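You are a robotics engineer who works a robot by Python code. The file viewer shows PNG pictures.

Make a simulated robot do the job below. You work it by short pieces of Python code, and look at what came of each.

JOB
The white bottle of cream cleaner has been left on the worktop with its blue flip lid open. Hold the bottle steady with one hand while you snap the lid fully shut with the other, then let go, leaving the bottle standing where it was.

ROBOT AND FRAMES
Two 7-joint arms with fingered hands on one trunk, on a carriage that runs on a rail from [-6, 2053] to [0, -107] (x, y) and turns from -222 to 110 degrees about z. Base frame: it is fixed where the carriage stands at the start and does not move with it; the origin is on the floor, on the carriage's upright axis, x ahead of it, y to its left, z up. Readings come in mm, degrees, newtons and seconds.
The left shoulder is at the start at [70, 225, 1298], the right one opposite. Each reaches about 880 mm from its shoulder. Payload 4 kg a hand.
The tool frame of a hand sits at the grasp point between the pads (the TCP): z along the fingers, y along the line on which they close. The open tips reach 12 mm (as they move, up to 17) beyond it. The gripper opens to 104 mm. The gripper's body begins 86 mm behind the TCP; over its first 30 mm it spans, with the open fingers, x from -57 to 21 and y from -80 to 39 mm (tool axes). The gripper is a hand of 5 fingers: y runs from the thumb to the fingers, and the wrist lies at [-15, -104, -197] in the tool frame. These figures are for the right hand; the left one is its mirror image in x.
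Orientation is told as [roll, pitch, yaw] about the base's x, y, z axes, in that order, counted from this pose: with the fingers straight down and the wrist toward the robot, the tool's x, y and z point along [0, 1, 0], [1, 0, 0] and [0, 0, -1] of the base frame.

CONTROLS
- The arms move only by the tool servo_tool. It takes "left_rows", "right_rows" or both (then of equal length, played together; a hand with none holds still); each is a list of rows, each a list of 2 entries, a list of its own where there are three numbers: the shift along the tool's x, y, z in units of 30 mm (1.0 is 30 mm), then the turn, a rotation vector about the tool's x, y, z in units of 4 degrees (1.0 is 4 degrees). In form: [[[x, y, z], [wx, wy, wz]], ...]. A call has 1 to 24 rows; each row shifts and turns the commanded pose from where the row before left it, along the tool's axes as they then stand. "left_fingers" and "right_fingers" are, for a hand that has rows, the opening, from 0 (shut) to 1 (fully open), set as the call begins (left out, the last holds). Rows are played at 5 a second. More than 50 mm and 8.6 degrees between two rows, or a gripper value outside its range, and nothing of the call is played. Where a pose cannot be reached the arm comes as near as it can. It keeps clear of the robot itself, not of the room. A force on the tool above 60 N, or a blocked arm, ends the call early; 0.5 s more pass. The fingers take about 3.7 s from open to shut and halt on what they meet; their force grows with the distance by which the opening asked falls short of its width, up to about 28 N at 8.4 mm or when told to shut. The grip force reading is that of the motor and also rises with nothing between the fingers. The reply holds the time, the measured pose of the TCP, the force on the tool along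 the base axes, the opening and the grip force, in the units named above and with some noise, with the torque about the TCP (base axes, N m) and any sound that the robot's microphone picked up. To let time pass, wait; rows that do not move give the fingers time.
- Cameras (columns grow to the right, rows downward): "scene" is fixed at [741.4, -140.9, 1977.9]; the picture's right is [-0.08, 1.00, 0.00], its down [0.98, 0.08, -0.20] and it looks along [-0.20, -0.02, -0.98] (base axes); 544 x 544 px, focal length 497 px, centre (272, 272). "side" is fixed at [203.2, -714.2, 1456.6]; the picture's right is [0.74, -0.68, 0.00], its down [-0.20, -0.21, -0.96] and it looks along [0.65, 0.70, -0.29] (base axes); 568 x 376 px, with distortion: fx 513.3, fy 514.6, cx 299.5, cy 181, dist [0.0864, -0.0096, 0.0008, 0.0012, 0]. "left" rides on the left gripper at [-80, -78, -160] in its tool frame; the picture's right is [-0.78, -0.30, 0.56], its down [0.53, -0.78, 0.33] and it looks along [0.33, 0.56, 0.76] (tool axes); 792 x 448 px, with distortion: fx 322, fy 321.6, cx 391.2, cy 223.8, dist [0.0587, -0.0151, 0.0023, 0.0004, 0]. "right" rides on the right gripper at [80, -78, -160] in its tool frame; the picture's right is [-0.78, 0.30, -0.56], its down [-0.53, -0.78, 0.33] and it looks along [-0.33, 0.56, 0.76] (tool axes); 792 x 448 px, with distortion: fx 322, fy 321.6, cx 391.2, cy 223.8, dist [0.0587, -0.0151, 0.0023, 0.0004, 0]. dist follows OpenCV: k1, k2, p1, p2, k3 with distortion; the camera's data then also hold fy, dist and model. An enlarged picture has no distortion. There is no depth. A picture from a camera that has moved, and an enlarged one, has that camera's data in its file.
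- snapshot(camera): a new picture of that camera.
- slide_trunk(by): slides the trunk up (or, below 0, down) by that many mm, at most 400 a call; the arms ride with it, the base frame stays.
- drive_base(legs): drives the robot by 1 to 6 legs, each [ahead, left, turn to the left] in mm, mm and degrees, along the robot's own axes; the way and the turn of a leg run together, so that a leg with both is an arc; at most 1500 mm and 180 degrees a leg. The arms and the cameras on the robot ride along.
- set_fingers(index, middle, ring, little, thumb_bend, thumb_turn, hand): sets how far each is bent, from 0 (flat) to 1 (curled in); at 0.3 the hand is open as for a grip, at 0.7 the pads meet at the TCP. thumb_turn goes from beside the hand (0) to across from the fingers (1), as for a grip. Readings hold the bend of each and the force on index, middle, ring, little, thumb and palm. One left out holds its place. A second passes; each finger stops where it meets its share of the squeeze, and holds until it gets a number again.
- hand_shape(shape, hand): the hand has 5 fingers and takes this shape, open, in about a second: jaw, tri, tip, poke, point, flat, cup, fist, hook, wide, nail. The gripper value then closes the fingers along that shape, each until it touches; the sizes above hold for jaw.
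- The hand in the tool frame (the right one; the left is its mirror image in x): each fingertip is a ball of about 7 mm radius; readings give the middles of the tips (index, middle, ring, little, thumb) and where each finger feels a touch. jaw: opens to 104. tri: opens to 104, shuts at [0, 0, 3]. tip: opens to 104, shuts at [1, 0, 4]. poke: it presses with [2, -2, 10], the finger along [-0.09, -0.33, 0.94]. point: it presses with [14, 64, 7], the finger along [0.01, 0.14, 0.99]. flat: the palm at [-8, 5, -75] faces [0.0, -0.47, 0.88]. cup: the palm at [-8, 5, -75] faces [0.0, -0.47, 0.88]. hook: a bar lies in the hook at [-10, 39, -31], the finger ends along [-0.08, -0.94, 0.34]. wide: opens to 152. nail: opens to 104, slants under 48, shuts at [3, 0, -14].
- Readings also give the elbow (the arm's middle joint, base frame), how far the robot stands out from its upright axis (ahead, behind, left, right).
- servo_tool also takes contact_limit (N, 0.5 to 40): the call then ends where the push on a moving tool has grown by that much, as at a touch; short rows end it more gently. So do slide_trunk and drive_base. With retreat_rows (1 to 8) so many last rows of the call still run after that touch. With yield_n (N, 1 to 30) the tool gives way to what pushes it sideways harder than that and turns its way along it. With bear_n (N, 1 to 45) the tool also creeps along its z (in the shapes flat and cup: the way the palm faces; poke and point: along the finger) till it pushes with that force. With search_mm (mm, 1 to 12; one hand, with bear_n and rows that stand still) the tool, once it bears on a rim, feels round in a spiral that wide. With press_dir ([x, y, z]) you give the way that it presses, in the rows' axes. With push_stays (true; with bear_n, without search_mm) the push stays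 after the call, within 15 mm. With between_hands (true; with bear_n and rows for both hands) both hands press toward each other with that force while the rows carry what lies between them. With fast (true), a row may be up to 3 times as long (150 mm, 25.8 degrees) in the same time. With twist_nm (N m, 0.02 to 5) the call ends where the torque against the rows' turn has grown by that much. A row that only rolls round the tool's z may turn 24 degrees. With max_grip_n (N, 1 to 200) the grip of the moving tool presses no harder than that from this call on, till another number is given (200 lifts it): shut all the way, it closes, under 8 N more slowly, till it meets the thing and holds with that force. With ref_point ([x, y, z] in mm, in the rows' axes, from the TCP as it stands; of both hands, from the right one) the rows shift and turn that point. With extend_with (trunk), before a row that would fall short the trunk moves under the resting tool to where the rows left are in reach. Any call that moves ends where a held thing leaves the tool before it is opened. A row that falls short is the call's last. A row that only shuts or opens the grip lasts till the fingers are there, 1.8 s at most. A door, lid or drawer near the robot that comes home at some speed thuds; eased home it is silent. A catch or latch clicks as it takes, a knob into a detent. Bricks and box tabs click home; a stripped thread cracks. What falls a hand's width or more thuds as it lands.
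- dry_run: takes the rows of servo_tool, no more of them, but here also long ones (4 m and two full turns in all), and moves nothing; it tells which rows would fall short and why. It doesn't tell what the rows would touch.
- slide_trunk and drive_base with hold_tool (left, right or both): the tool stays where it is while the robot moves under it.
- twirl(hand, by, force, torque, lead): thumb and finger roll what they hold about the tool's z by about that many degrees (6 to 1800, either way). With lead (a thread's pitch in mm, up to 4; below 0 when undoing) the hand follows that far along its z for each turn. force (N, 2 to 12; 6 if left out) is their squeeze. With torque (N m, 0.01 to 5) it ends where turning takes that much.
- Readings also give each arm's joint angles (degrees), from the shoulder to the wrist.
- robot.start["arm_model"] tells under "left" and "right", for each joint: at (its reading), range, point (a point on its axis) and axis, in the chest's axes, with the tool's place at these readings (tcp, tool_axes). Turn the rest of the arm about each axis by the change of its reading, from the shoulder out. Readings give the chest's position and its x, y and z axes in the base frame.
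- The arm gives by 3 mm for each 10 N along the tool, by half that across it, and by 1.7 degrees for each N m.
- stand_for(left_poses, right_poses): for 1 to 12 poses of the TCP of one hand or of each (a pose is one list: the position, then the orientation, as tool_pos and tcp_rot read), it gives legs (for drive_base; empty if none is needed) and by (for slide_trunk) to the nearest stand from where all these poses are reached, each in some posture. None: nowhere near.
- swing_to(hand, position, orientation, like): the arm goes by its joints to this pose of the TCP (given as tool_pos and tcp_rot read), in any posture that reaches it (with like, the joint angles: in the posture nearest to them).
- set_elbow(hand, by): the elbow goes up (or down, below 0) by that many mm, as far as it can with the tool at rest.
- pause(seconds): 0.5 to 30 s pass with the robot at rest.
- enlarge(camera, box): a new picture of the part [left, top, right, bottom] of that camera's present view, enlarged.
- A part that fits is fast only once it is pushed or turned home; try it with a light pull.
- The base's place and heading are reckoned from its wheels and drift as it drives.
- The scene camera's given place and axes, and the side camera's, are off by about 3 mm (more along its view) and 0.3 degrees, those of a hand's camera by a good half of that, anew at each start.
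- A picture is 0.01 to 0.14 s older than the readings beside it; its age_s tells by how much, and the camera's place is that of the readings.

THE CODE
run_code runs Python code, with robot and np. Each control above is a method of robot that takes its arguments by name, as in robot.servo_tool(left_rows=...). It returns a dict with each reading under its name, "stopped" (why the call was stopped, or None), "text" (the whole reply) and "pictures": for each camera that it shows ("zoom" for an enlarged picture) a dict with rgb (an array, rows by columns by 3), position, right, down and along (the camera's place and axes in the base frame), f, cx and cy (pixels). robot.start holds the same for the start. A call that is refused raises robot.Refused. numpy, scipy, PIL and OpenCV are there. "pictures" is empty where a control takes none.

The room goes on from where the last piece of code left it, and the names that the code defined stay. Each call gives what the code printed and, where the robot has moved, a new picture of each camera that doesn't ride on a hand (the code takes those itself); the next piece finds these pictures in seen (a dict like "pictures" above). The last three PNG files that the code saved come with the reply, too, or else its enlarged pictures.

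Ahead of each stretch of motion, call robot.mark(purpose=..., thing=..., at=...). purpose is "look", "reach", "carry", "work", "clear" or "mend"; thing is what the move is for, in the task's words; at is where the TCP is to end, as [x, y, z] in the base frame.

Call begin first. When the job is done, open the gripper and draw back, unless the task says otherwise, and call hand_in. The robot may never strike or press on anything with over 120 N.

Request:
begin()

```text
The code runs in /workdir/runs/start0.
t: 0.0
left_tool_pos: [482.7, 143.7, 1298.7]
left_tcp_rot: [0.0, 0.0, 0.1]
left_contact_force: [-0.1, 0.4, -0.3]
left_wrist_torque: [-0.04, 0.02, -0.03]
left_gripper_width: 103.9
left_gripper_force: 0.0
left_shape: jaw
left_bend: [0.3, 0.3, 0.3, 0.3, 0.3, 0.97]
left_finger forces: [0.0, 0.0, 0.1, 0.0, 0.1, 0.0]
left_fingertips: [[-6.5, 57.8, 2.5], [10.9, 58.9, 3.4], [27.5, 60.2, -0.4], [42.7, 57.1, -19.1], [0.3, -59.0, 2.0]]
left_joint angles: [110.2, 45.2, -75.0, 118.5, -99.1, 98.1, -108.8]
left_elbow: [306.7, 450.8, 1392.0]
right_tool_pos: [490.2, -387.5, 1294.3]
right_tcp_rot: [-0.1, 0.0, 0.0]
right_contact_force: [0.6, 0.5, 0.1]
right_wrist_torque: [-0.01, 0.01, 0.02]
right_gripper_width: 103.8
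right_gripper_force: 0.1
right_shape: jaw
right_bend: [0.3, 0.3, 0.3, 0.3, 0.3, 0.97]
right_finger forces: [0.0, 0.0, 0.0, 0.1, 0.0, 0.0]
right_fingertips: [[6.2, 57.7, 2.8], [-10.5, 59.2, 4.1], [-27.9, 59.1, -0.5], [-43.0, 57.7, -18.7], [-0.3, -58.7, 2.1]]
right_joint angles: [67.3, 66.6, -23.3, 110.2, -106.2, 105.0, -151.3]
right_elbow: [204.4, -536.0, 1259.8]
trunk travel left (down, up): [-793.0, 147.0]
robot x, y, heading: [-1.0, -1.5, 0.1]
stands out: [567.0, 228.0, 2273.0, 611.0]
chest position: [-0.8, -0.6, 1297.0]
chest axes: [[1.0, 0.0, 0.0], [0.0, 1.0, 0.0], [0.0, 0.0, 1.0]]
at 0 s; pictures: scene, side
```

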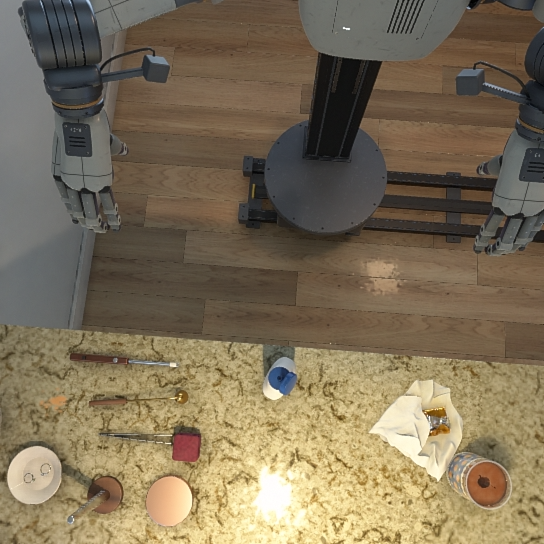

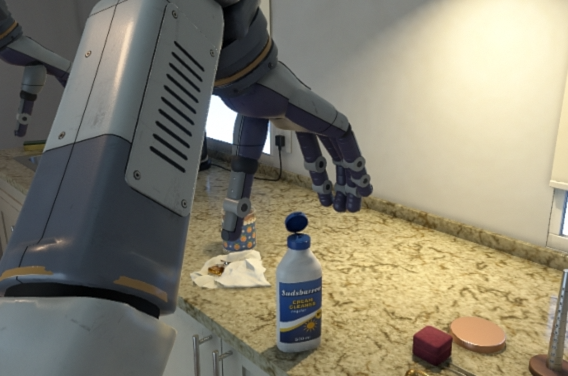

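```python
from PIL import Image
import json
def save(p,name):
    Image.fromarray(p['rgb']).save(name)
print({k:v for k,v in robot.start.items() if k not in ('pictures','text')})
z1=robot.enlarge(camera='scene',box=[240,335,325,420])['pictures']['zoom']
z2=robot.enlarge(camera='side',box=[225,200,385,360])['pictures']['zoom']
z3=robot.enlarge(camera='side',box=[265,200,335,270])['pictures']['zoom']
for i,z in enumerate([z1,z2,z3]):
    save(z,f'z{i+1}.png'); print({k:v for k,v in z.items() if k!='rgb'}, z['rgb'].shape)
```

```text
{'stopped': None, 't': 0.0, 'left_tool_pos': [482.7, 143.7, 1298.7], 'left_tcp_rot': [0.0, 0.0, 0.1], 'left_contact_force': [-0.1, 0.4, -0.3], 'left_wrist_torque': [-0.04, 0.02, -0.03], 'left_gripper_width': 103.9, 'left_gripper_force': 0.0, 'left_shape': 'jaw', 'left_bend': [0.3, 0.3, 0.3, 0.3, 0.3, 0.97], 'left_finger forces': [0.0, 0.0, 0.1, 0.0, 0.1, 0.0], 'left_fingertips': [[-6.5, 57.8, 2.5], [10.9, 58.9, 3.4], [27.5, 60.2, -0.4], [42.7, 57.1, -19.1], [0.3, -59.0, 2.0]], 'left_joint angles': [110.2, 45.2, -75.0, 118.5, -99.1, 98.1, -108.8], 'left_elbow': [306.7, 450.8, 1392.0], 'right_tool_pos': [490.2, -387.5, 1294.3], 'right_tcp_rot': [-0.1, 0.0, 0.0], 'right_contact_force': [0.6, 0.5, 0.1], 'right_wrist_torque': [-0.01, 0.01, 0.02], 'right_gripper_width': 103.8, 'right_gripper_force': 0.1, 'right_shape': 'jaw', 'right_bend': [0.3, 0.3, 0.3, 0.3, 0.3, 0.97], 'right_finger forces': [0.0, 0.0, 0.0, 0.1, 0.0, 0.0], 'right_fingertips': [[6.2, 57.7, 2.8], [-10.5, 59.2, 4.1], [-27.9, 59.1, -0.5], [-43.0, 57.7, -18.7], [-0.3, -58.7, 2.1]], 'right_joint angles': [67.3, 66.6, -23.3, 110.2, -106.2, 105.0, -151.3], 'right_elbow': [204.4, -536.0, 1259.8], 'trunk travel left (down, up)': [-793.0, 147.0], 'robot x, y, heading': [-1.0, -1.5, 0.1], 'stands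 out': [567.0, 228.0, 2273.0, 611.0], 'chest position': [-0.8, -0.6, 1297.0], 'chest axes': [[1.0, 0.0, 0.0], [0.0, 1.0, 0.0], [0.0, 0.0, 1.0]], 'arm_model': {'left': {'at': [110.16, 45.19, -75.04, 118.5, -99.08, 98.07, -108.79], 'range': [[-66.0, 170.0], [-23.0, 147.0], [-147.0, 147.0], [2.0, 144.0], [-164.0, 164.0], [-115.0, 115.0], [-172.0, 172.0]], 'point': [[70.0, 155.0, 0.0], [70.0, 225.0, 0.0], [137.4, 297.4, 24.8], [306.0, 452.6, 92.1], [340.5, 362.6, 132.2], [377.8, 158.8, 198.5], [410.9, 158.8, 154.5]], 'axis': [[0.0, -1.0, 0.0], [-0.3446, 0.0, 0.9387], [-0.6616, -0.7095, -0.2429], [0.5049, -0.1819, -0.8438], [-0.1716, 0.9369, -0.3046], [0.7557, 0.3235, 0.5694], [-0.6017, -0.0003, 0.7988]], 'slides': [False, False, False, False, False, False, False], 'tcp': [482.2, 143.8, 1.2], 'tool_axes': [[-0.0014, 1.0, -0.0007], [1.0, 0.0014, -0.0002], [-0.0002, -0.0007, -1.0]]}, 'right': {'at': [67.31, 66.63, -23.28, 110.17, -106.21, 105.04, -151.31], 'range': [[-66.0, 170.0], [-23.0, 147.0], [-147.0, 147.0], [2.0, 144.0], [-164.0, 164.0], [-115.0, 115.0], [-172.0, 172.0]], 'point': [[70.0, -155.0, 0.0], [70.0, -225.0, 0.0], [107.3, -318.6, -15.6], [208.2, -534.0, -37.9], [273.1, -502.6, 37.6], [386.4, -401.7, 193.6], [419.5, -401.7, 149.6]], 'axis': [[0.0, -1.0, 0.0], [-0.3857, 0.0, -0.9226], [0.366, -0.9179, -0.153], [-0.6255, -0.3644, 0.6899], [0.5206, 0.4637, 0.7169], [-0.3835, 0.8772, -0.2889], [0.6017, 0.0, -0.7987]], 'slides': [False, False, False, False, False, False, False], 'tcp': [490.8, -386.7, -3.7], 'tool_axes': [[0.0, 1.0, 0.0], [1.0, 0.0, -0.0002], [-0.0002, 0.0, -1.0]]}}}
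{'position': array([ 741.4, -140.9, 1977.9]), 'right': array([-0.0785,  0.9969,  0.    ]), 'down': array([ 0.9759,  0.0769, -0.2044]), 'along': array([-0.2038, -0.0161, -0.9789]), 'f': 3178.2, 'cx': 204.8, 'cy': -403.2, 'age_s': 0.101} (544, 544, 3)
{'position': array([ 203.2, -714.2, 1456.6]), 'right': array([ 0.7354, -0.6776,  0.    ]), 'down': array([-0.1953, -0.212 , -0.9575]), 'along': array([ 0.6488,  0.7042, -0.2883]), 'f': 1225.3, 'cx': 271.1, 'cy': -45.1, 'age_s': 0.126} (377, 568, 3)
{'position': array([ 203.2, -714.2, 1456.6]), 'right': array([ 0.7354, -0.6776,  0.    ]), 'down': array([-0.1953, -0.212 , -0.9575]), 'along': array([ 0.6488,  0.7042, -0.2883]), 'f': 2778.3, 'cx': 281.2, 'cy': -102.6, 'age_s': 0.126} (377, 568, 3)
at 0 s; pictures: z1.png, z2.png, z3.png
```

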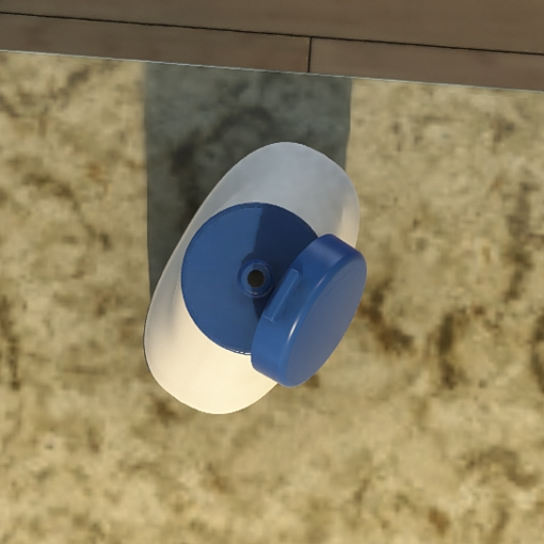

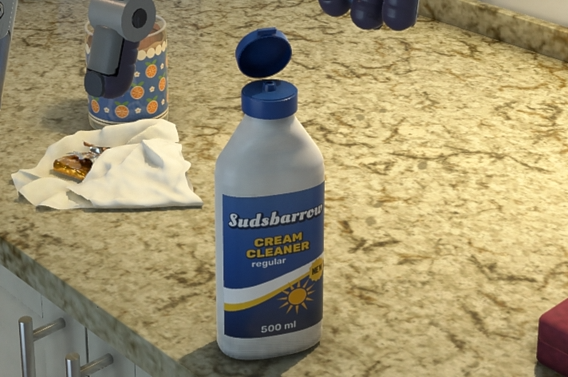

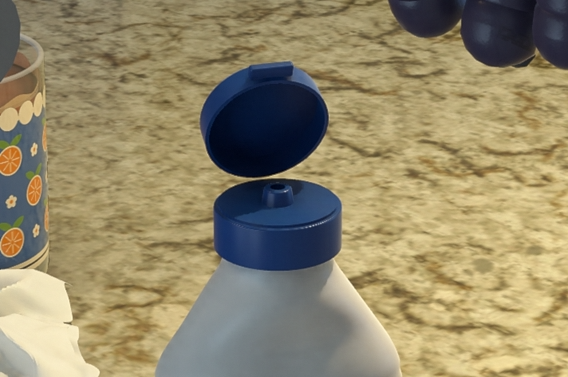

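```python
def ray(p,u,v):
    d=p['along']+p['right']*(u-p['cx'])/p['f']+p['down']*(v-p['cy'])/p.get('fy',p['f'])
    return np.array(p['position']),d/np.linalg.norm(d)
def tri(*obs):
    A=np.zeros((3,3));b=np.zeros(3);rs=[]
    for p,u,v in obs:
        o,d=ray(p,u,v);M=np.eye(3)-np.outer(d,d);A+=M;b+=M@o;rs.append((o,M))
    X=np.linalg.solve(A,b)
    return X.round(1),[round(np.linalg.norm(M@(X-o)),1) for o,M in rs]
def atz(p,u,v,z):
    o,d=ray(p,u,v);return (o+d*(z-o[2])/d[2]).round(1)
def proj(p,X):
    X=np.array(X,float)-p['position'];z=X@p['along']
    return np.stack([p['cx']+p['f']*(X@p['right'])/z,p['cy']+p.get('fy',p['f'])*(X@p['down'])/z],-1)
print('spout',tri((z1,256,278),(z3,278,186)))
print('tab',tri((z1,281,294),(z3,271,66)))
z4=robot.enlarge(camera='scene',box=[260,355,305,400])['pictures']['zoom']
z5=robot.enlarge(camera='side',box=[275,208,320,253])['pictures']['zoom']
def big(p,name,s=2,gam=0.7):
    a=(255*(p['rgb']/255.)**gam).astype('uint8');im=Image.fromarray(a);im.resize((im.width*s,im.height*s),Image.LANCZOS).save(name)
big(z4,'z4.png');big(z5,'z5.png')
sl=robot.snapshot(camera='left')['pictures']['left'];sr=robot.snapshot(camera='right')['pictures']['right']
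Image.fromarray(np.vstack([sl['rgb'],sr['rgb']])).save('h.png')
print({k:v for k,v in sl.items() if k!='rgb'})
```

```text
spout (array([ 744.3, -126.6, 1122.7]), [np.float64(0.8), np.float64(0.8)])
tab (array([ 747.3, -120.5, 1159.8]), [np.float64(1.0), np.float64(1.0)])
{'position': array([ 404.3,   63.3, 1460.1]), 'right': array([-0.2948, -0.7765, -0.5569]), 'down': array([-0.7774,  0.5337, -0.3327]), 'along': array([ 0.5556,  0.3349, -0.761 ]), 'f': 322.0, 'cx': 391.2, 'cy': 223.8, 'fy': 321.6, 'dist': array([ 0.0587, -0.0151,  0.0023,  0.0004,  0.    ]), 'model': 'radial', 'age_s': 0.108}
at 0 s; pictures: z4.png, z5.png, h.png
```

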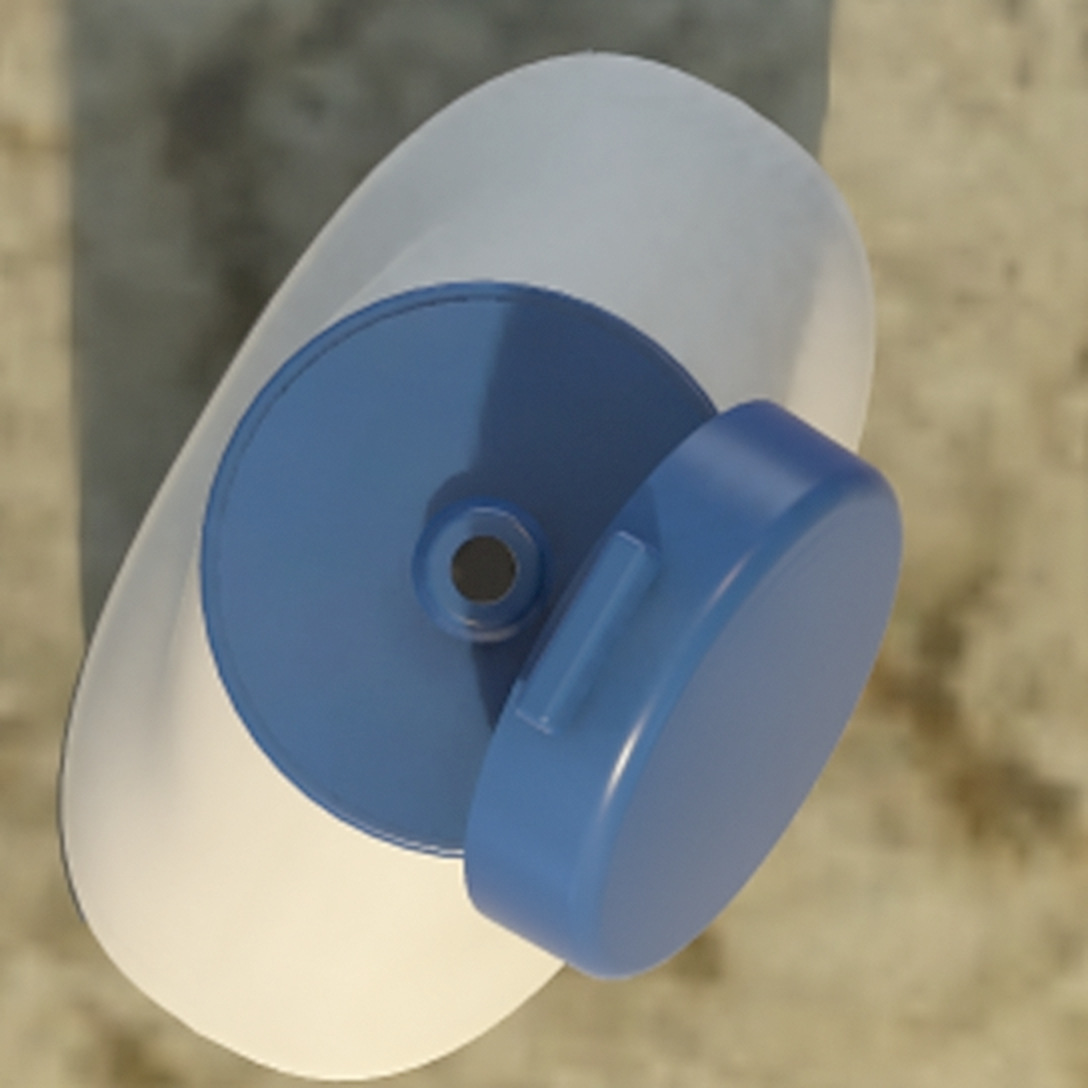

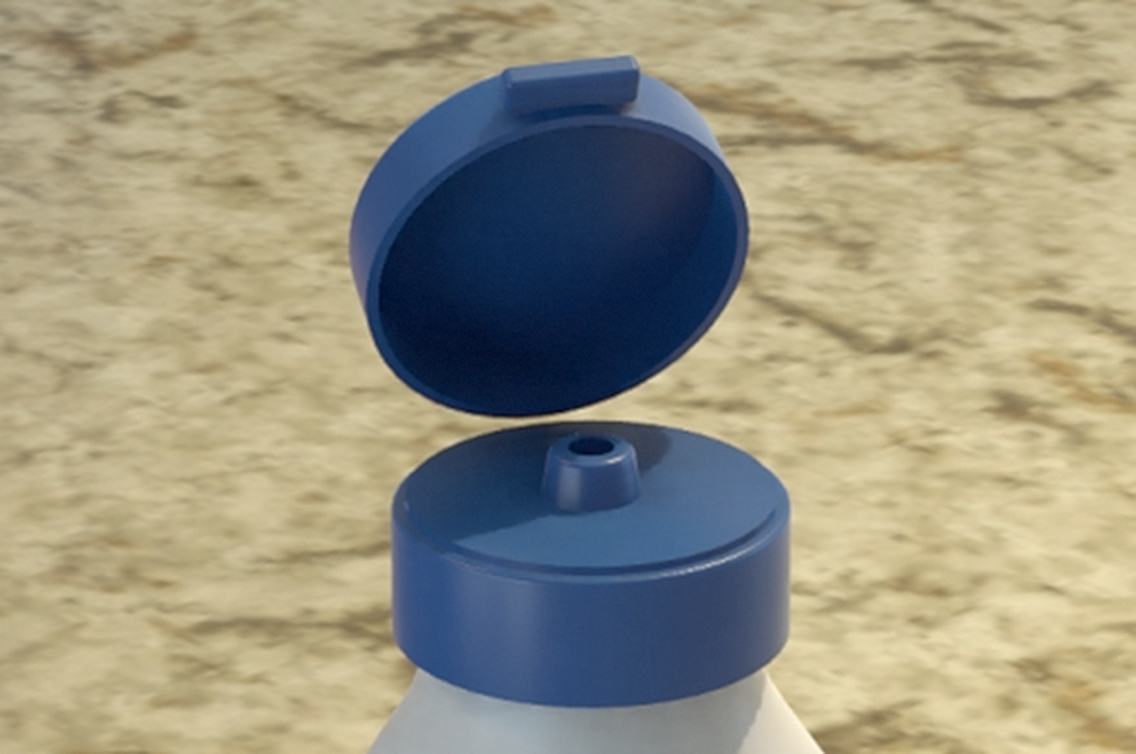

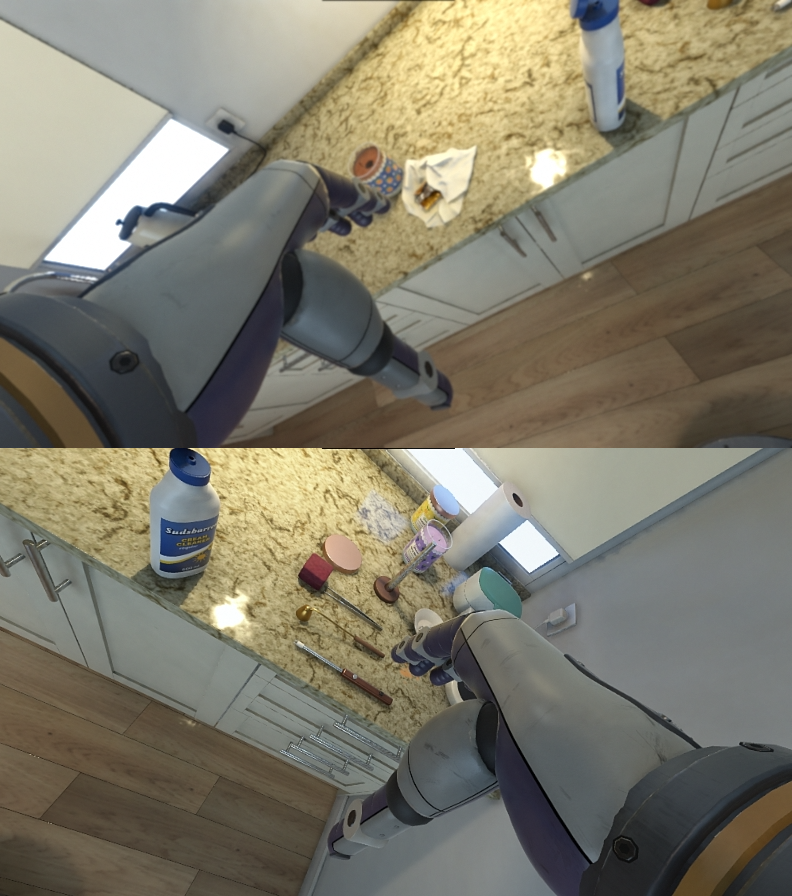

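```python
print('spout',tri((z4,484/2,569/2),(z5,591/2,446/2)))
print('tab A (near robot)',tri((z4,625/2,532/2),(z5,514/2,80/2)))
print('tab B (far)',tri((z4,518/2,713/2),(z5,640/2,70/2)))
for u,v in [(201,565),(480,280),(460,859),(717,408)]:
    print('cap rim',atz(z4,u/2,v/2,1117))
for u,v in [(760,400),(467,895),(900,510),(610,978)]:
    print('lid',atz(z4,u/2,v/2,1141))
# vertical axis heights from side view
C=np.array([744.3,-126.6])
def onaxis(p,u,v,C=C):
    o,d=ray(p,u,v);t=((C-o[:2])@d[:2])/(d[:2]@d[:2]);return (o+t*d).round(1)
print('cap top edges',onaxis(z5,392/2,505/2),onaxis(z5,791/2,505/2))
print('cap bottom edges',onaxis(z5,393/2,630/2),onaxis(z5,790/2,625/2))
print('shoulder',onaxis(z2,216,165),onaxis(z2,325,160))
print('bottom',onaxis(z2,217,345),onaxis(z2,321,335))
out=[(595,52),(700,78),(800,150),(860,240),(875,340),(860,440),(560,965),(450,1050),(340,1080),(220,1050),(110,965),(62,830),(75,690),(140,530),(230,370),(330,220),(450,100)]
P=np.array([atz(z4,u/2,v/2,1060)[:2] for u,v in out])
from scipy.optimize import least_squares
def se(q):
    c=q[:2];a=q[2];R=np.array([[np.cos(a),np.sin(a)],[-np.sin(a),np.cos(a)]]);L=(P-c)@R.T
    return ((np.abs(L[:,0]/q[3])**q[5]+np.abs(L[:,1]/q[4])**q[5])**(1/q[5])-1)*30
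r=least_squares(se,[744,-126,-.45,42,24,2.5]);print(r.x,np.degrees(r.x[2]),r.fun.round(1))
zl=robot.enlarge(camera='left',box=[520,0,680,145])['pictures']['zoom']
zr=robot.enlarge(camera='right',box=[105,0,265,145])['pictures']['zoom']
big(zl,'zl.png',1);big(zr,'zr.png',1)
zs=robot.enlarge(camera='side',box=[190,20,420,260])['pictures']['zoom'];big(zs,'zs.png',2)
print(robot.start['pictures'].keys())
```

```text
spout (array([ 744.4, -126.5, 1122.4]), [np.float64(0.9), np.float64(0.9)])
tab A (near robot) (array([ 741.3, -118.1, 1159.7]), [np.float64(0.5), np.float64(0.5)])
tab B (far) (array([ 753.3, -124.1, 1159.4]), [np.float64(0.9), np.float64(0.9)])
cap rim [ 746.3 -146.8 1117. ]
cap rim [ 725.2 -128.8 1117. ]
cap rim [ 764.9 -127.2 1117. ]
cap rim [ 732.7 -111.5 1117. ]
lid [ 732.2 -109.5 1141. ]
lid [ 766.6 -126.9 1141. ]
lid [ 738.8  -99.4 1141. ]
lid [ 771.2 -116.9 1141. ]
cap top edges [ 728.7 -112.9 1116.3] [ 758.  -139.9 1116.3]
cap bottom edges [ 728.7 -112.9 1102.7] [ 758.  -139.9 1103.3]
shoulder [ 714.1 -101.4 1059.6] [ 771.5 -154.2 1063.5]
bottom [ 713.2 -100.7  910.7] [ 770.8 -153.4  919.2]
[ 7.44863693e+02 -1.27295185e+02 -4.60381842e-01  3.96415880e+01
  2.26595472e+01  2.62727301e+00] -26.377936510103662 [-0.   0.1 -0.2 -0.1  0.   0.2  0.  -0.1 -0.1  0.2  0.1 -0.2  0.1 -0.1
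 -0.1  0.   0.2]
dict_keys(['scene', 'right', 'left', 'side'])
at 0 s; pictures: zl.png, zr.png, zs.png
```

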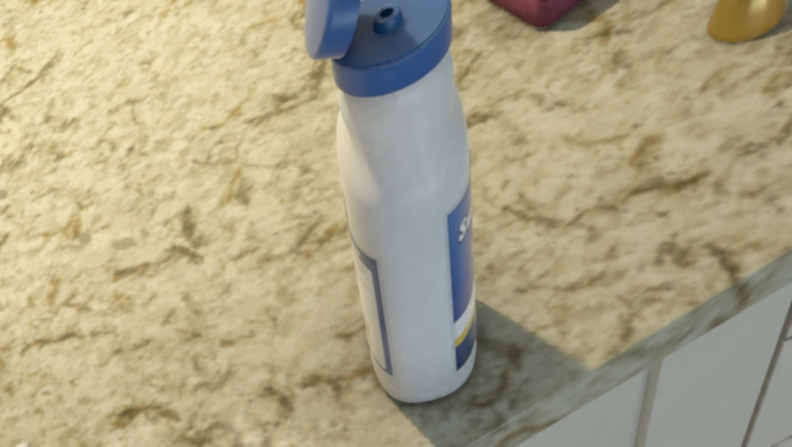

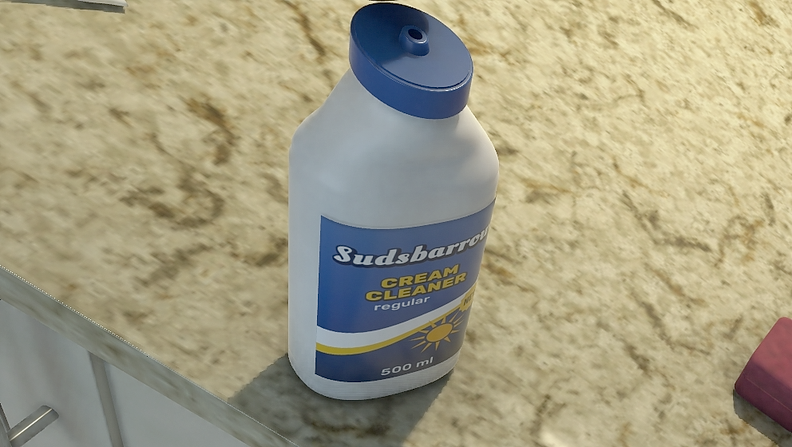

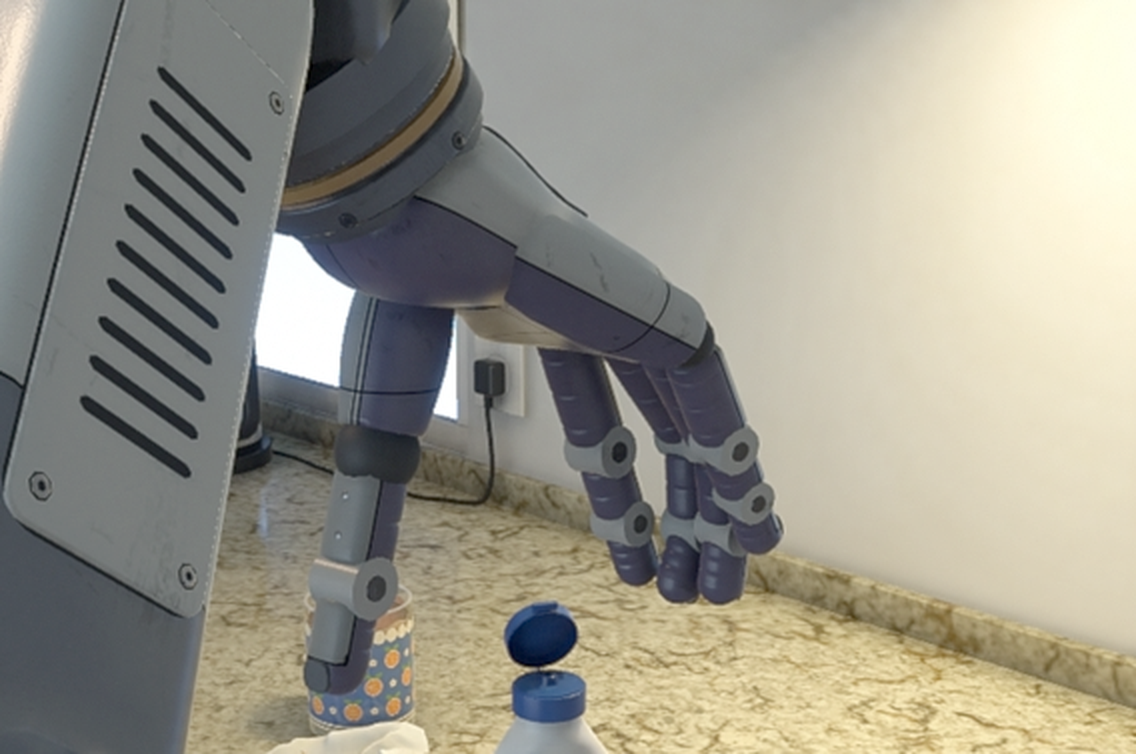

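```python
from scipy.spatial.transform import Rotation as Rot, Slerp
from PIL import ImageDraw
print('spout 4 views',tri((z4,484/2,569/2),(z5,591/2,446/2),(zl,386,13),(zr,416,34)), tri((zl,386,13),(zr,416,34)))
R0=np.array([[0,1,0],[1,0,0],[0,0,-1.]]).T
def Rof(rpy): return Rot.from_euler('xyz',rpy,degrees=True).as_matrix()@R0
def rpy(R): return Rot.from_matrix(R@R0.T).as_euler('xyz',degrees=True)
ang=np.radians(-26.4);a=np.array([np.cos(ang),np.sin(ang),0]);n=np.array([-a[1],a[0],0]);up=np.array([0,0,1.])
C3=np.array([744.3,-126.6,0])
def lidpts(th,hs=21,hz=1117.5,t=10,C3=C3):
    th=np.radians(th);H=C3+hs*n+hz*up;u=-np.cos(th)*n+np.sin(th)*up;w=np.sin(th)*n+np.cos(th)*up
    ph=np.linspace(0,2*np.pi,80)[:,None]
    return [H+u*(hs+20*np.cos(ph))+a*20*np.sin(ph)+w*(k+1116.4-hz) for k in (0,t)]+[C3+up*1116.4+20*(n*np.cos(ph)+a*np.sin(ph))]
def overlay(p,curves,name,s=2):
    im=Image.fromarray((255*(p['rgb']/255.)**.7).astype('uint8'));im=im.resize((im.width*s,im.height*s),Image.LANCZOS);d=ImageDraw.Draw(im)
    for c in curves: d.line([tuple(q) for q in proj(p,c)*s],fill=(255,0,0),width=1)
    im.save(name)
overlay(z4,lidpts(70,21,1118,10,np.array([745,-127,0])),'o4.png');overlay(z5,lidpts(70,21,1118,10,np.array([743.7,-126,0])),'o5.png')
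def rows_from(poses,p0,Rs):
    rows=[];p=np.array(p0,float);R=Rs
    for q,Q in poses:
        rows.append([(R.T@(q-p)/30).tolist(),(Rot.from_matrix(R.T@Q).as_rotvec(degrees=True)/4).tolist()]);p=q;R=Q
    return rows
def ease(N):
    t=np.arange(1,N+1)/N;return 0.35*t+0.65*(3*t*t-2*t**3)
def bez(ctrl,t):
    c=[np.array(x,float) for x in ctrl]
    while len(c)>1:c=[c[i]*(1-t)+c[i+1]*t for i in range(len(c)-1)]
    return c[0]
def path(ctrl,Ra,Rb,N,rend=1.0):
    s=Slerp([0,1],Rot.from_matrix([Ra,Rb]))
    return [(bez(ctrl,t),s(min(1,t/rend)).as_matrix()) for t in ease(N)]
def pose(r,h): return np.array(r[h+'_tool_pos']),Rof(r[h+'_tcp_rot'])
RL=np.array([-up,n,a]).T
GL=C3+1020*up-3*a
RR=Rof([0,-10,45])
PR=C3+1137*up-10*n
print(rpy(RL))
print(robot.stand_for(left_poses=[list(GL)+list(rpy(RL)),list(GL-80*a)+list(rpy(RL))],right_poses=[list(PR)+list(rpy(RR)),list(PR+50*n+20*up)+list(rpy(RR))])['text'])
pl,Rl=pose(robot.start,'left');pr,Rr=pose(robot.start,'right')
L=path([pl,GL-170*a+40*up,GL],Rl,RL,24,.9);Rp=path([pr,PR+100*up,PR+50*n+20*up],Rr,RR,24)
print(robot.dry_run(left_rows=rows_from(L,pl,Rl),right_rows=rows_from(Rp,pr,Rr))['text'])
```

```text
spout 4 views (array([ 744.1, -126.7, 1123. ]), [np.float64(1.0), np.float64(0.9), np.float64(0.6), np.float64(0.6)]) (array([ 743.1, -126.6, 1124.3]), [np.float64(0.1), np.float64(0.1)])
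[-90.    0.   63.6]
legs: [[0.2, -72.0, 0.0]]
by: 0.0
left hand would fall short: row 22, 23, 24 (row 22: the arm would meet the robot's body; short by 7.0 mm and 0.0 degrees; the last pose is in reach with the trunk moved by -150.0 mm; with extend_with the robot looks for a place from which the rows are in reach)
right hand would fall short: row 16, 17, 18, 19, 20, 21, 22, 23 (row 16: joint 7 at its end (1 is at the shoulder); short by 8.0 mm and 1.0 degrees; another posture of the arm reaches the last pose; with extend_with the robot looks for a place from which the rows are in reach)
left fingertips at the last pose, as now bent (base frame): [[769.0, -75.0, 1027.0], [771.0, -75.0, 1010.0], [768.0, -72.0, 993.0], [749.0, -66.0, 978.0], [716.0, -179.0, 1021.0]]
right fingertips at the last pose, as now bent (base frame): [[799.0, -45.0, 1165.0], [812.0, -56.0, 1164.0], [824.0, -69.0, 1168.0], [831.0, -83.0, 1186.0], [722.0, -131.0, 1145.0]]
at 0 s; pictures: scene, side, o4.png, o5.png
```

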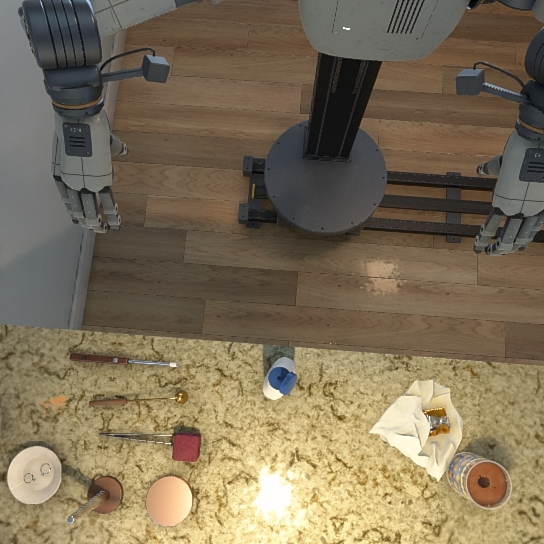

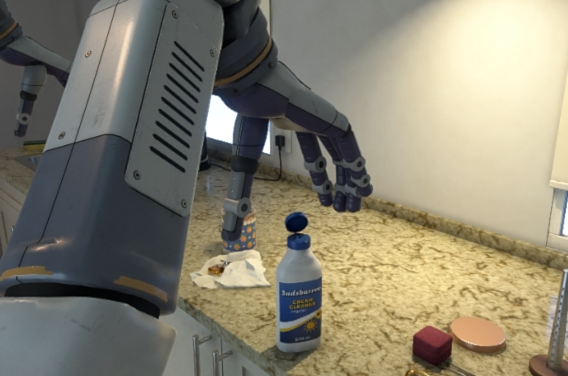

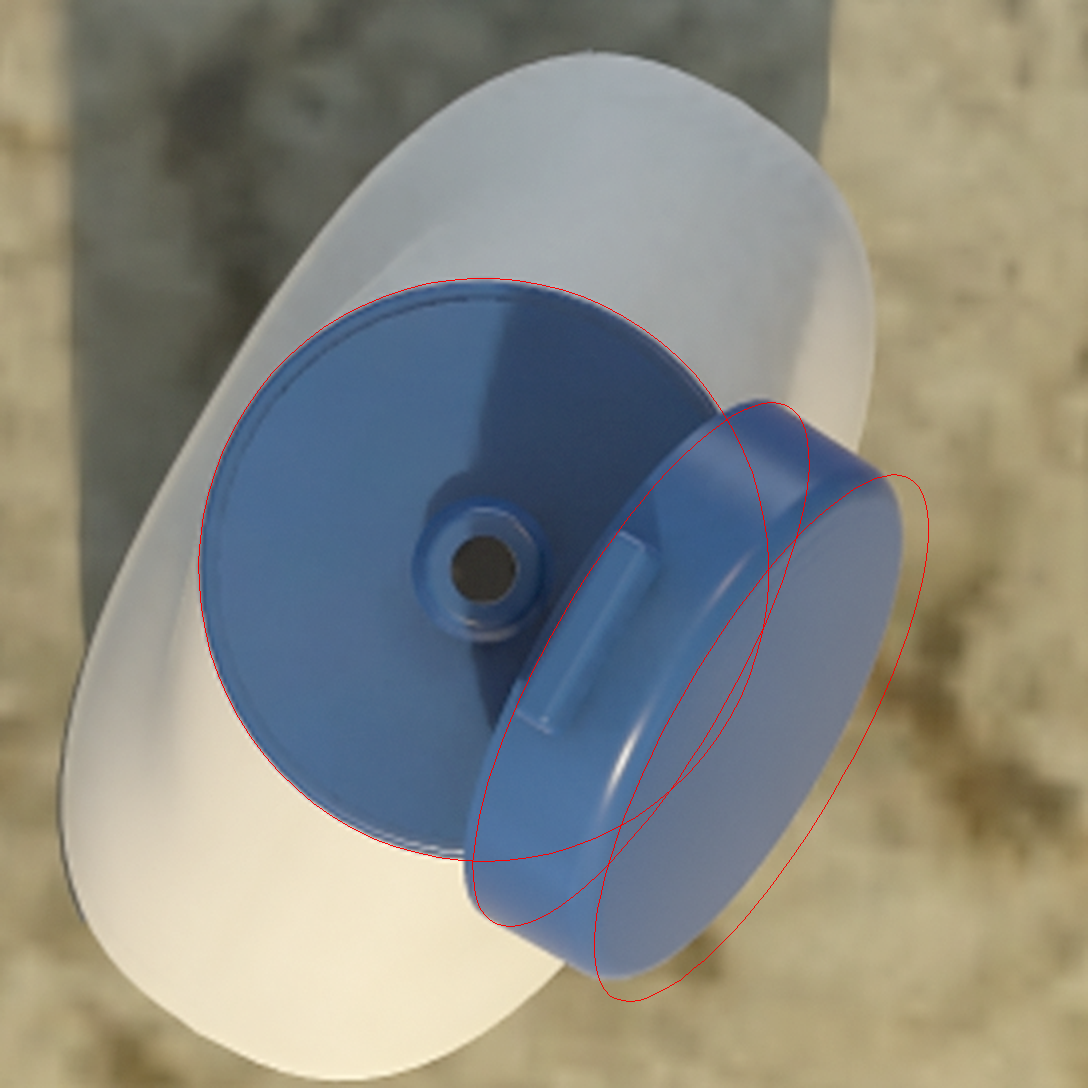

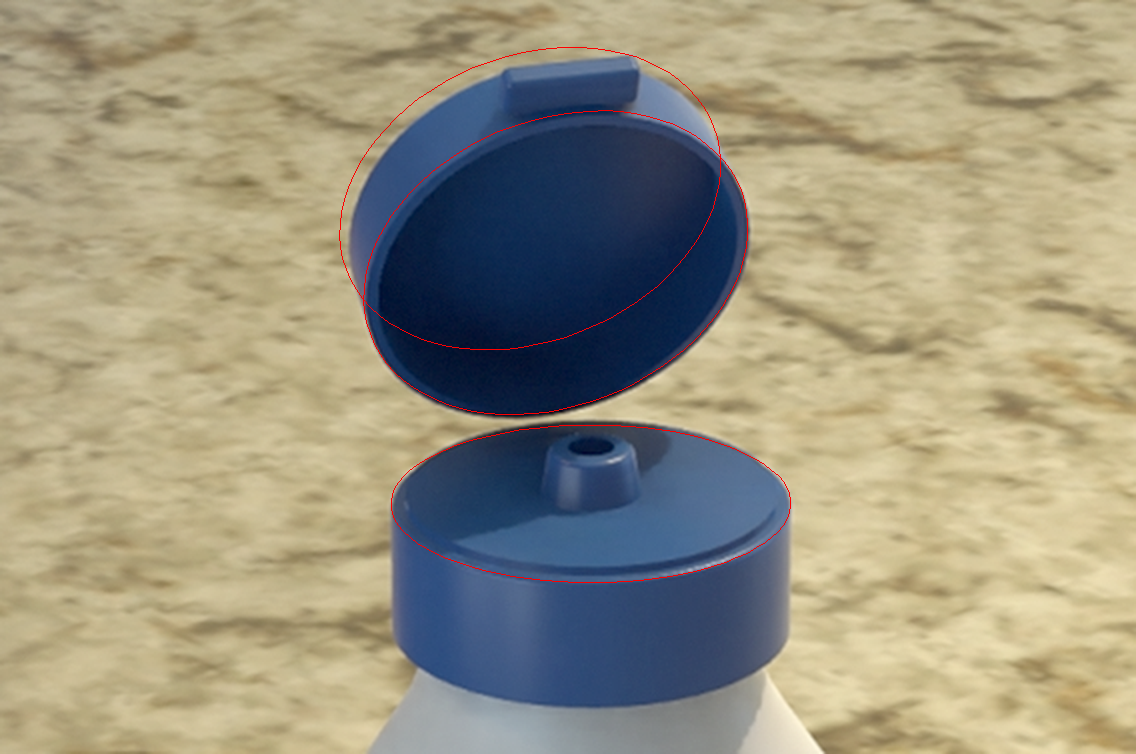

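```python
sc=robot.start['pictures']['scene']
print('wall foot',atz(sc,83,328,0),atz(sc,125,40,0),'edge',atz(sc,10,324,910),atz(sc,280,345,910),atz(sc,540,366,910))
for dy,dz in [(95,0),(0,150),(0,100),(95,100)]:
    off=np.array([0,dy,dz])
    L=path([pl,GL-190*a+30*up+off,GL+off],Rl,RL,24,.85)
    print('==',dy,dz,robot.dry_run(left_rows=rows_from(L,pl,Rl))['text'].split('\n')[0])
    for o in ([0,0,0],[0,-10,10],[0,-10,25],[0,-15,45],[10,-10,25]):
        RR=Rof(o)
        Rp=path([pr,PR+130*up+off,PR+50*n+20*up+off],Rr,RR,20)+path([PR+50*n+20*up+off,PR+20*up+off,PR-15*up+off],RR,RR,4)
        print('   ',o,robot.dry_run(right_rows=rows_from(Rp,pr,Rr))['text'].split('\n')[0])
```

```text
wall foot [ 615.3 -904.5    0. ] [-683.6 -918.1    0. ] edge [ 677.1 -711.   910. ] [ 676.2 -129.   910. ] [676.9 422.1 910. ]
== 95 0 left hand would fall short: row 12, 13, 15 (row 12: joint 3, 5 at its end (1 is at the shoulder); short by 12.0 mm and 4.0 degrees; another posture of the arm reaches the last pose; with extend_with the robot looks for a place from which the rows are in reach)
    [0, 0, 0] every row is in reach
    [0, -10, 10] every row is in reach
    [0, -10, 25] every row is in reach
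    [0, -15, 45] right hand would fall short: row 16, 17, 18, 19, 20 (row 16: joint 7 at its end (1 is at the shoulder); short by 12.0 mm and 2.0 degrees; another posture of the arm reaches the last pose; with extend_with the robot looks for a place from which the rows are in reach)
    [10, -10, 25] every row is in reach
== 0 150 every row is in reach
    [0, 0, 0] every row is in reach
    [0, -10, 10] every row is in reach
    [0, -10, 25] every row is in reach
    [0, -15, 45] right hand would fall short: row 12, 13, 14, 15, 16, 17, 18, 19, 20 (row 12: joint 7 at its end (1 is at the shoulder); short by 4.0 mm and 1.0 degrees; another posture of the arm reaches the last pose; with extend_with the robot looks for a place from which the rows are in reach)
    [10, -10, 25] right hand would fall short: row 20 (row 20: joint 7 at its end (1 is at the shoulder); short by 5.0 mm and 1.0 degrees; another posture of the arm reaches the last pose; with extend_with the robot looks for a place from which the rows are in reach)
== 0 100 every row is in reach
    [0, 0, 0] every row is in reach
    [0, -10, 10] every row is in reach
    [0, -10, 25] every row is in reach
    [0, -15, 45] right hand would fall short: row 13, 14, 15, 16, 17, 18, 19, 20 (row 13: joint 7 at its end (1 is at the shoulder); short by 11.0 mm and 2.0 degrees; another posture of the arm reaches the last pose; with extend_with the robot looks for a place from which the rows are in reach)
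    [10, -10, 25] every row is in reach
== 95 100 every row is in reach
    [0, 0, 0] every row is in reach
    [0, -10, 10] every row is in reach
    [0, -10, 25] every row is in reach
    [0, -15, 45] right hand would fall short: row 15, 16, 17, 18, 19, 20 (row 15: joint 7 at its end (1 is at the shoulder); short by 13.0 mm and 2.0 degrees; another posture of the arm reaches the last pose; with extend_with the robot looks for a place from which the rows are in reach)
    [10, -10, 25] every row is in reach
at 0 s; pictures: scene, side
```

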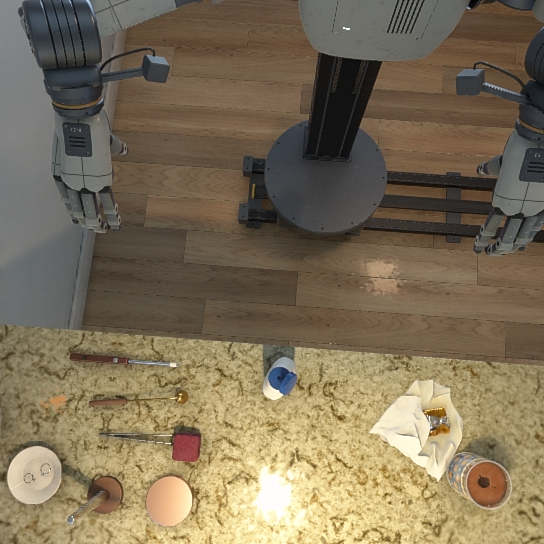

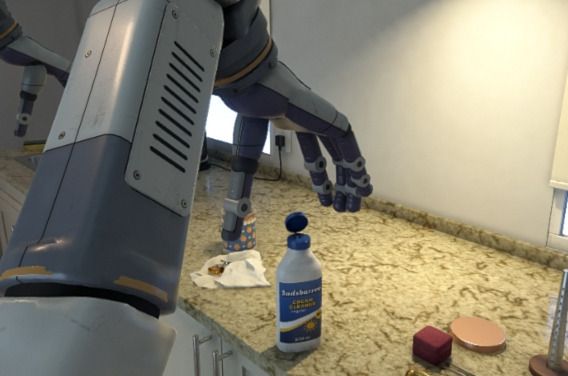

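```python
def show(r,hands=('left','right')):
    print('t',r['t'],'stopped',r['stopped'])
    for h in hands:
        print(h,{k[len(h)+1:]:v for k,v in r.items() if k.startswith(h+'_')})
    print({k:v for k,v in r.items() if not k.startswith(('left_','right_')) and k not in('text','pictures','t','stopped','chest axes','stands out')})
robot.mark(purpose='reach',thing='bottle of cream cleaner',at=GL.round(1).tolist())
r=robot.slide_trunk(by=-120)
r=robot.hand_shape(shape='poke',hand='right');show(r)
pl,Rl=pose(r,'left');pr,Rr=pose(r,'right')
zs=robot.snapshot(camera='side')['pictures']['side'];big(zs,'zs.png',2)
sr=robot.snapshot(camera='right')['pictures']['right'];big(sr,'sr.png',1)
```

```text
t 3.6 stopped None
left {'tool_pos': [483.0, 143.0, 1179.6], 'tcp_rot': [0.0, 0.0, 0.1], 'contact_force': [-0.7, -1.5, 0.6], 'wrist_torque': [-0.01, -0.01, 0.01], 'gripper_width': 103.9, 'gripper_force': 0.0, 'shape': 'jaw', 'bend': [0.3, 0.3, 0.3, 0.3, 0.3, 0.97], 'finger forces': [0.0, 0.0, 0.0, 0.0, 0.1, 0.0], 'fingertips': [[-6.5, 57.8, 2.5], [10.9, 58.9, 3.4], [27.5, 60.2, -0.4], [42.7, 57.1, -19.1], [0.3, -59.0, 2.0]], 'joint angles': [110.2, 45.2, -75.1, 118.5, -99.0, 98.1, -108.8], 'elbow': [306.3, 451.7, 1268.8]}
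right {'tool_pos': [490.3, -386.9, 1174.3], 'tcp_rot': [-0.1, 0.0, 0.0], 'contact_force': [-0.3, -0.2, -0.2], 'wrist_torque': [0.0, 0.02, -0.02], 'gripper_width': 0.2, 'gripper_force': 0.1, 'shape': 'poke', 'bend': [0.7, 0.9, 0.91, 0.91, 1.0, 0.96], 'finger forces': [0.1, 0.0, 0.0, 0.0, 0.0, 0.0], 'fingertips': [[2.5, 4.2, 3.7], [-9.3, -4.1, -41.8], [-25.0, -6.9, -49.1], [-37.2, -8.1, -53.3], [10.5, -0.1, -39.1]], 'joint angles': [67.5, 66.7, -23.4, 110.2, -106.2, 105.1, -151.2], 'elbow': [205.2, -532.8, 1140.1]}
{'trunk travel left (down, up)': [-673.0, 267.0], 'robot x, y, heading': [-1.0, -1.5, 0.1], 'chest position': [-0.4, -0.6, 1178.0]}
at 4 s; pictures: scene, side, zs.png, sr.png
```

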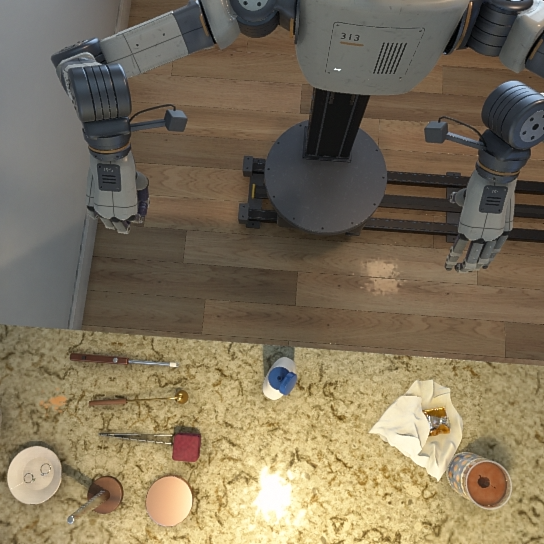

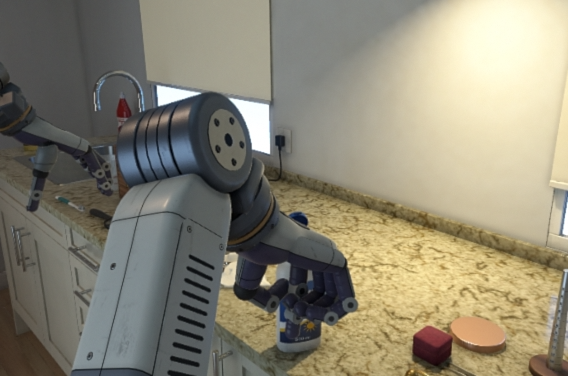

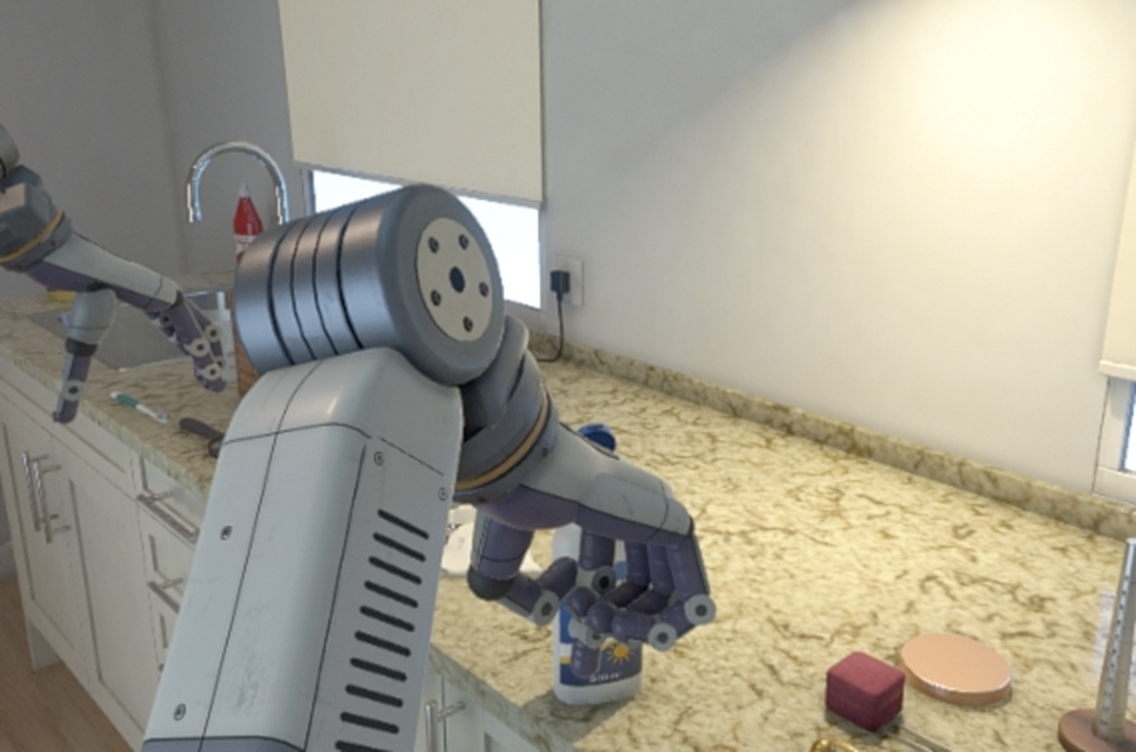

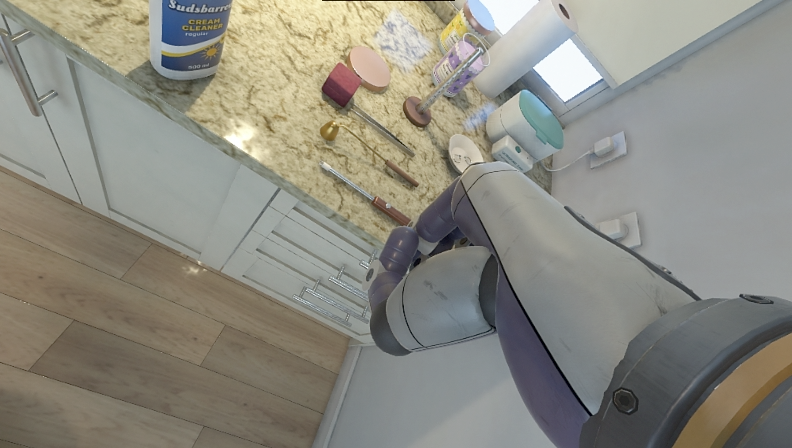

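```python
C3=np.array([744.0,-126.7,0])
GL=C3+1020*up-4*a
RR=Rof([0,-10,15])
HR=np.array([700,-205,1210.])
L=path([pl,pl+np.array([50,-80,-70]),GL-150*a,GL],Rl,RL,24,.78)
Rp=path([pr,HR],Rr,RR,24)
lr=rows_from(L,pl,Rl);rr=rows_from(Rp,pr,Rr)
print('max step',max(np.linalg.norm(x[0])*30 for x in lr),max(np.linalg.norm(x[1])*4 for x in lr))
tips=np.array([[-6.5,50,5],[11,50,6],[27.5,51,3],[42.7,49,-16],[0,-51,4]])
for q,Q in L[12:]:
    W=q+tips@Q.T-C3
    print(q.round(0),'index a,n',(W[0]@a).round(0),(W[0]@n).round(0),'ring',(W[2]@a).round(0),(W[2]@n).round(0),'thumb',(W[4]@a).round(0),(W[4]@n).round(0))
print(robot.dry_run(left_rows=lr,right_rows=rr)['text'])
```

```text
max step 23.516000544535625 7.49521463908109
[ 594.  -12. 1064.] index a,n -164.0 80.0 ring -178.0 91.0 thumb -196.0 -13.0
[ 609.  -28. 1054.] index a,n -148.0 75.0 ring -159.0 83.0 thumb -172.0 -21.0
[ 624.  -43. 1046.] index a,n -132.0 70.0 ring -140.0 76.0 thumb -148.0 -29.0
[ 640.  -57. 1039.] index a,n -115.0 65.0 ring -121.0 69.0 thumb -125.0 -35.0
[ 655.  -70. 1034.] index a,n -99.0 61.0 ring -102.0 63.0 thumb -102.0 -40.0
[ 671.  -82. 1029.] index a,n -81.0 57.0 ring -83.0 58.0 thumb -82.0 -44.0
[ 685.  -93. 1025.] index a,n -63.0 55.0 ring -65.0 56.0 thumb -64.0 -46.0
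[ 700. -102. 1023.] index a,n -46.0 52.0 ring -48.0 53.0 thumb -47.0 -49.0
[ 712. -110. 1021.] index a,n -31.0 51.0 ring -33.0 52.0 thumb -32.0 -50.0
[ 724. -116. 1020.] index a,n -18.0 50.0 ring -20.0 51.0 thumb -19.0 -51.0
[ 733. -121. 1020.] index a,n -7.0 50.0 ring -9.0 51.0 thumb -8.0 -51.0
[ 740. -125. 1020.] index a,n 1.0 50.0 ring -1.0 51.0 thumb -0.0 -51.0
every row is in reach
left fingertips at the last pose, as now bent (base frame): [[768.0, -74.0, 1025.0], [769.0, -73.0, 1008.0], [766.0, -71.0, 991.0], [748.0, -65.0, 976.0], [715.0, -178.0, 1019.0]]
right fingertips at the last pose, as now bent (base frame): [[704.0, -202.0, 1207.0], [692.0, -217.0, 1252.0], [692.0, -233.0, 1257.0], [692.0, -246.0, 1263.0], [691.0, -197.0, 1248.0]]
at 4 s; pictures: scene, side
```

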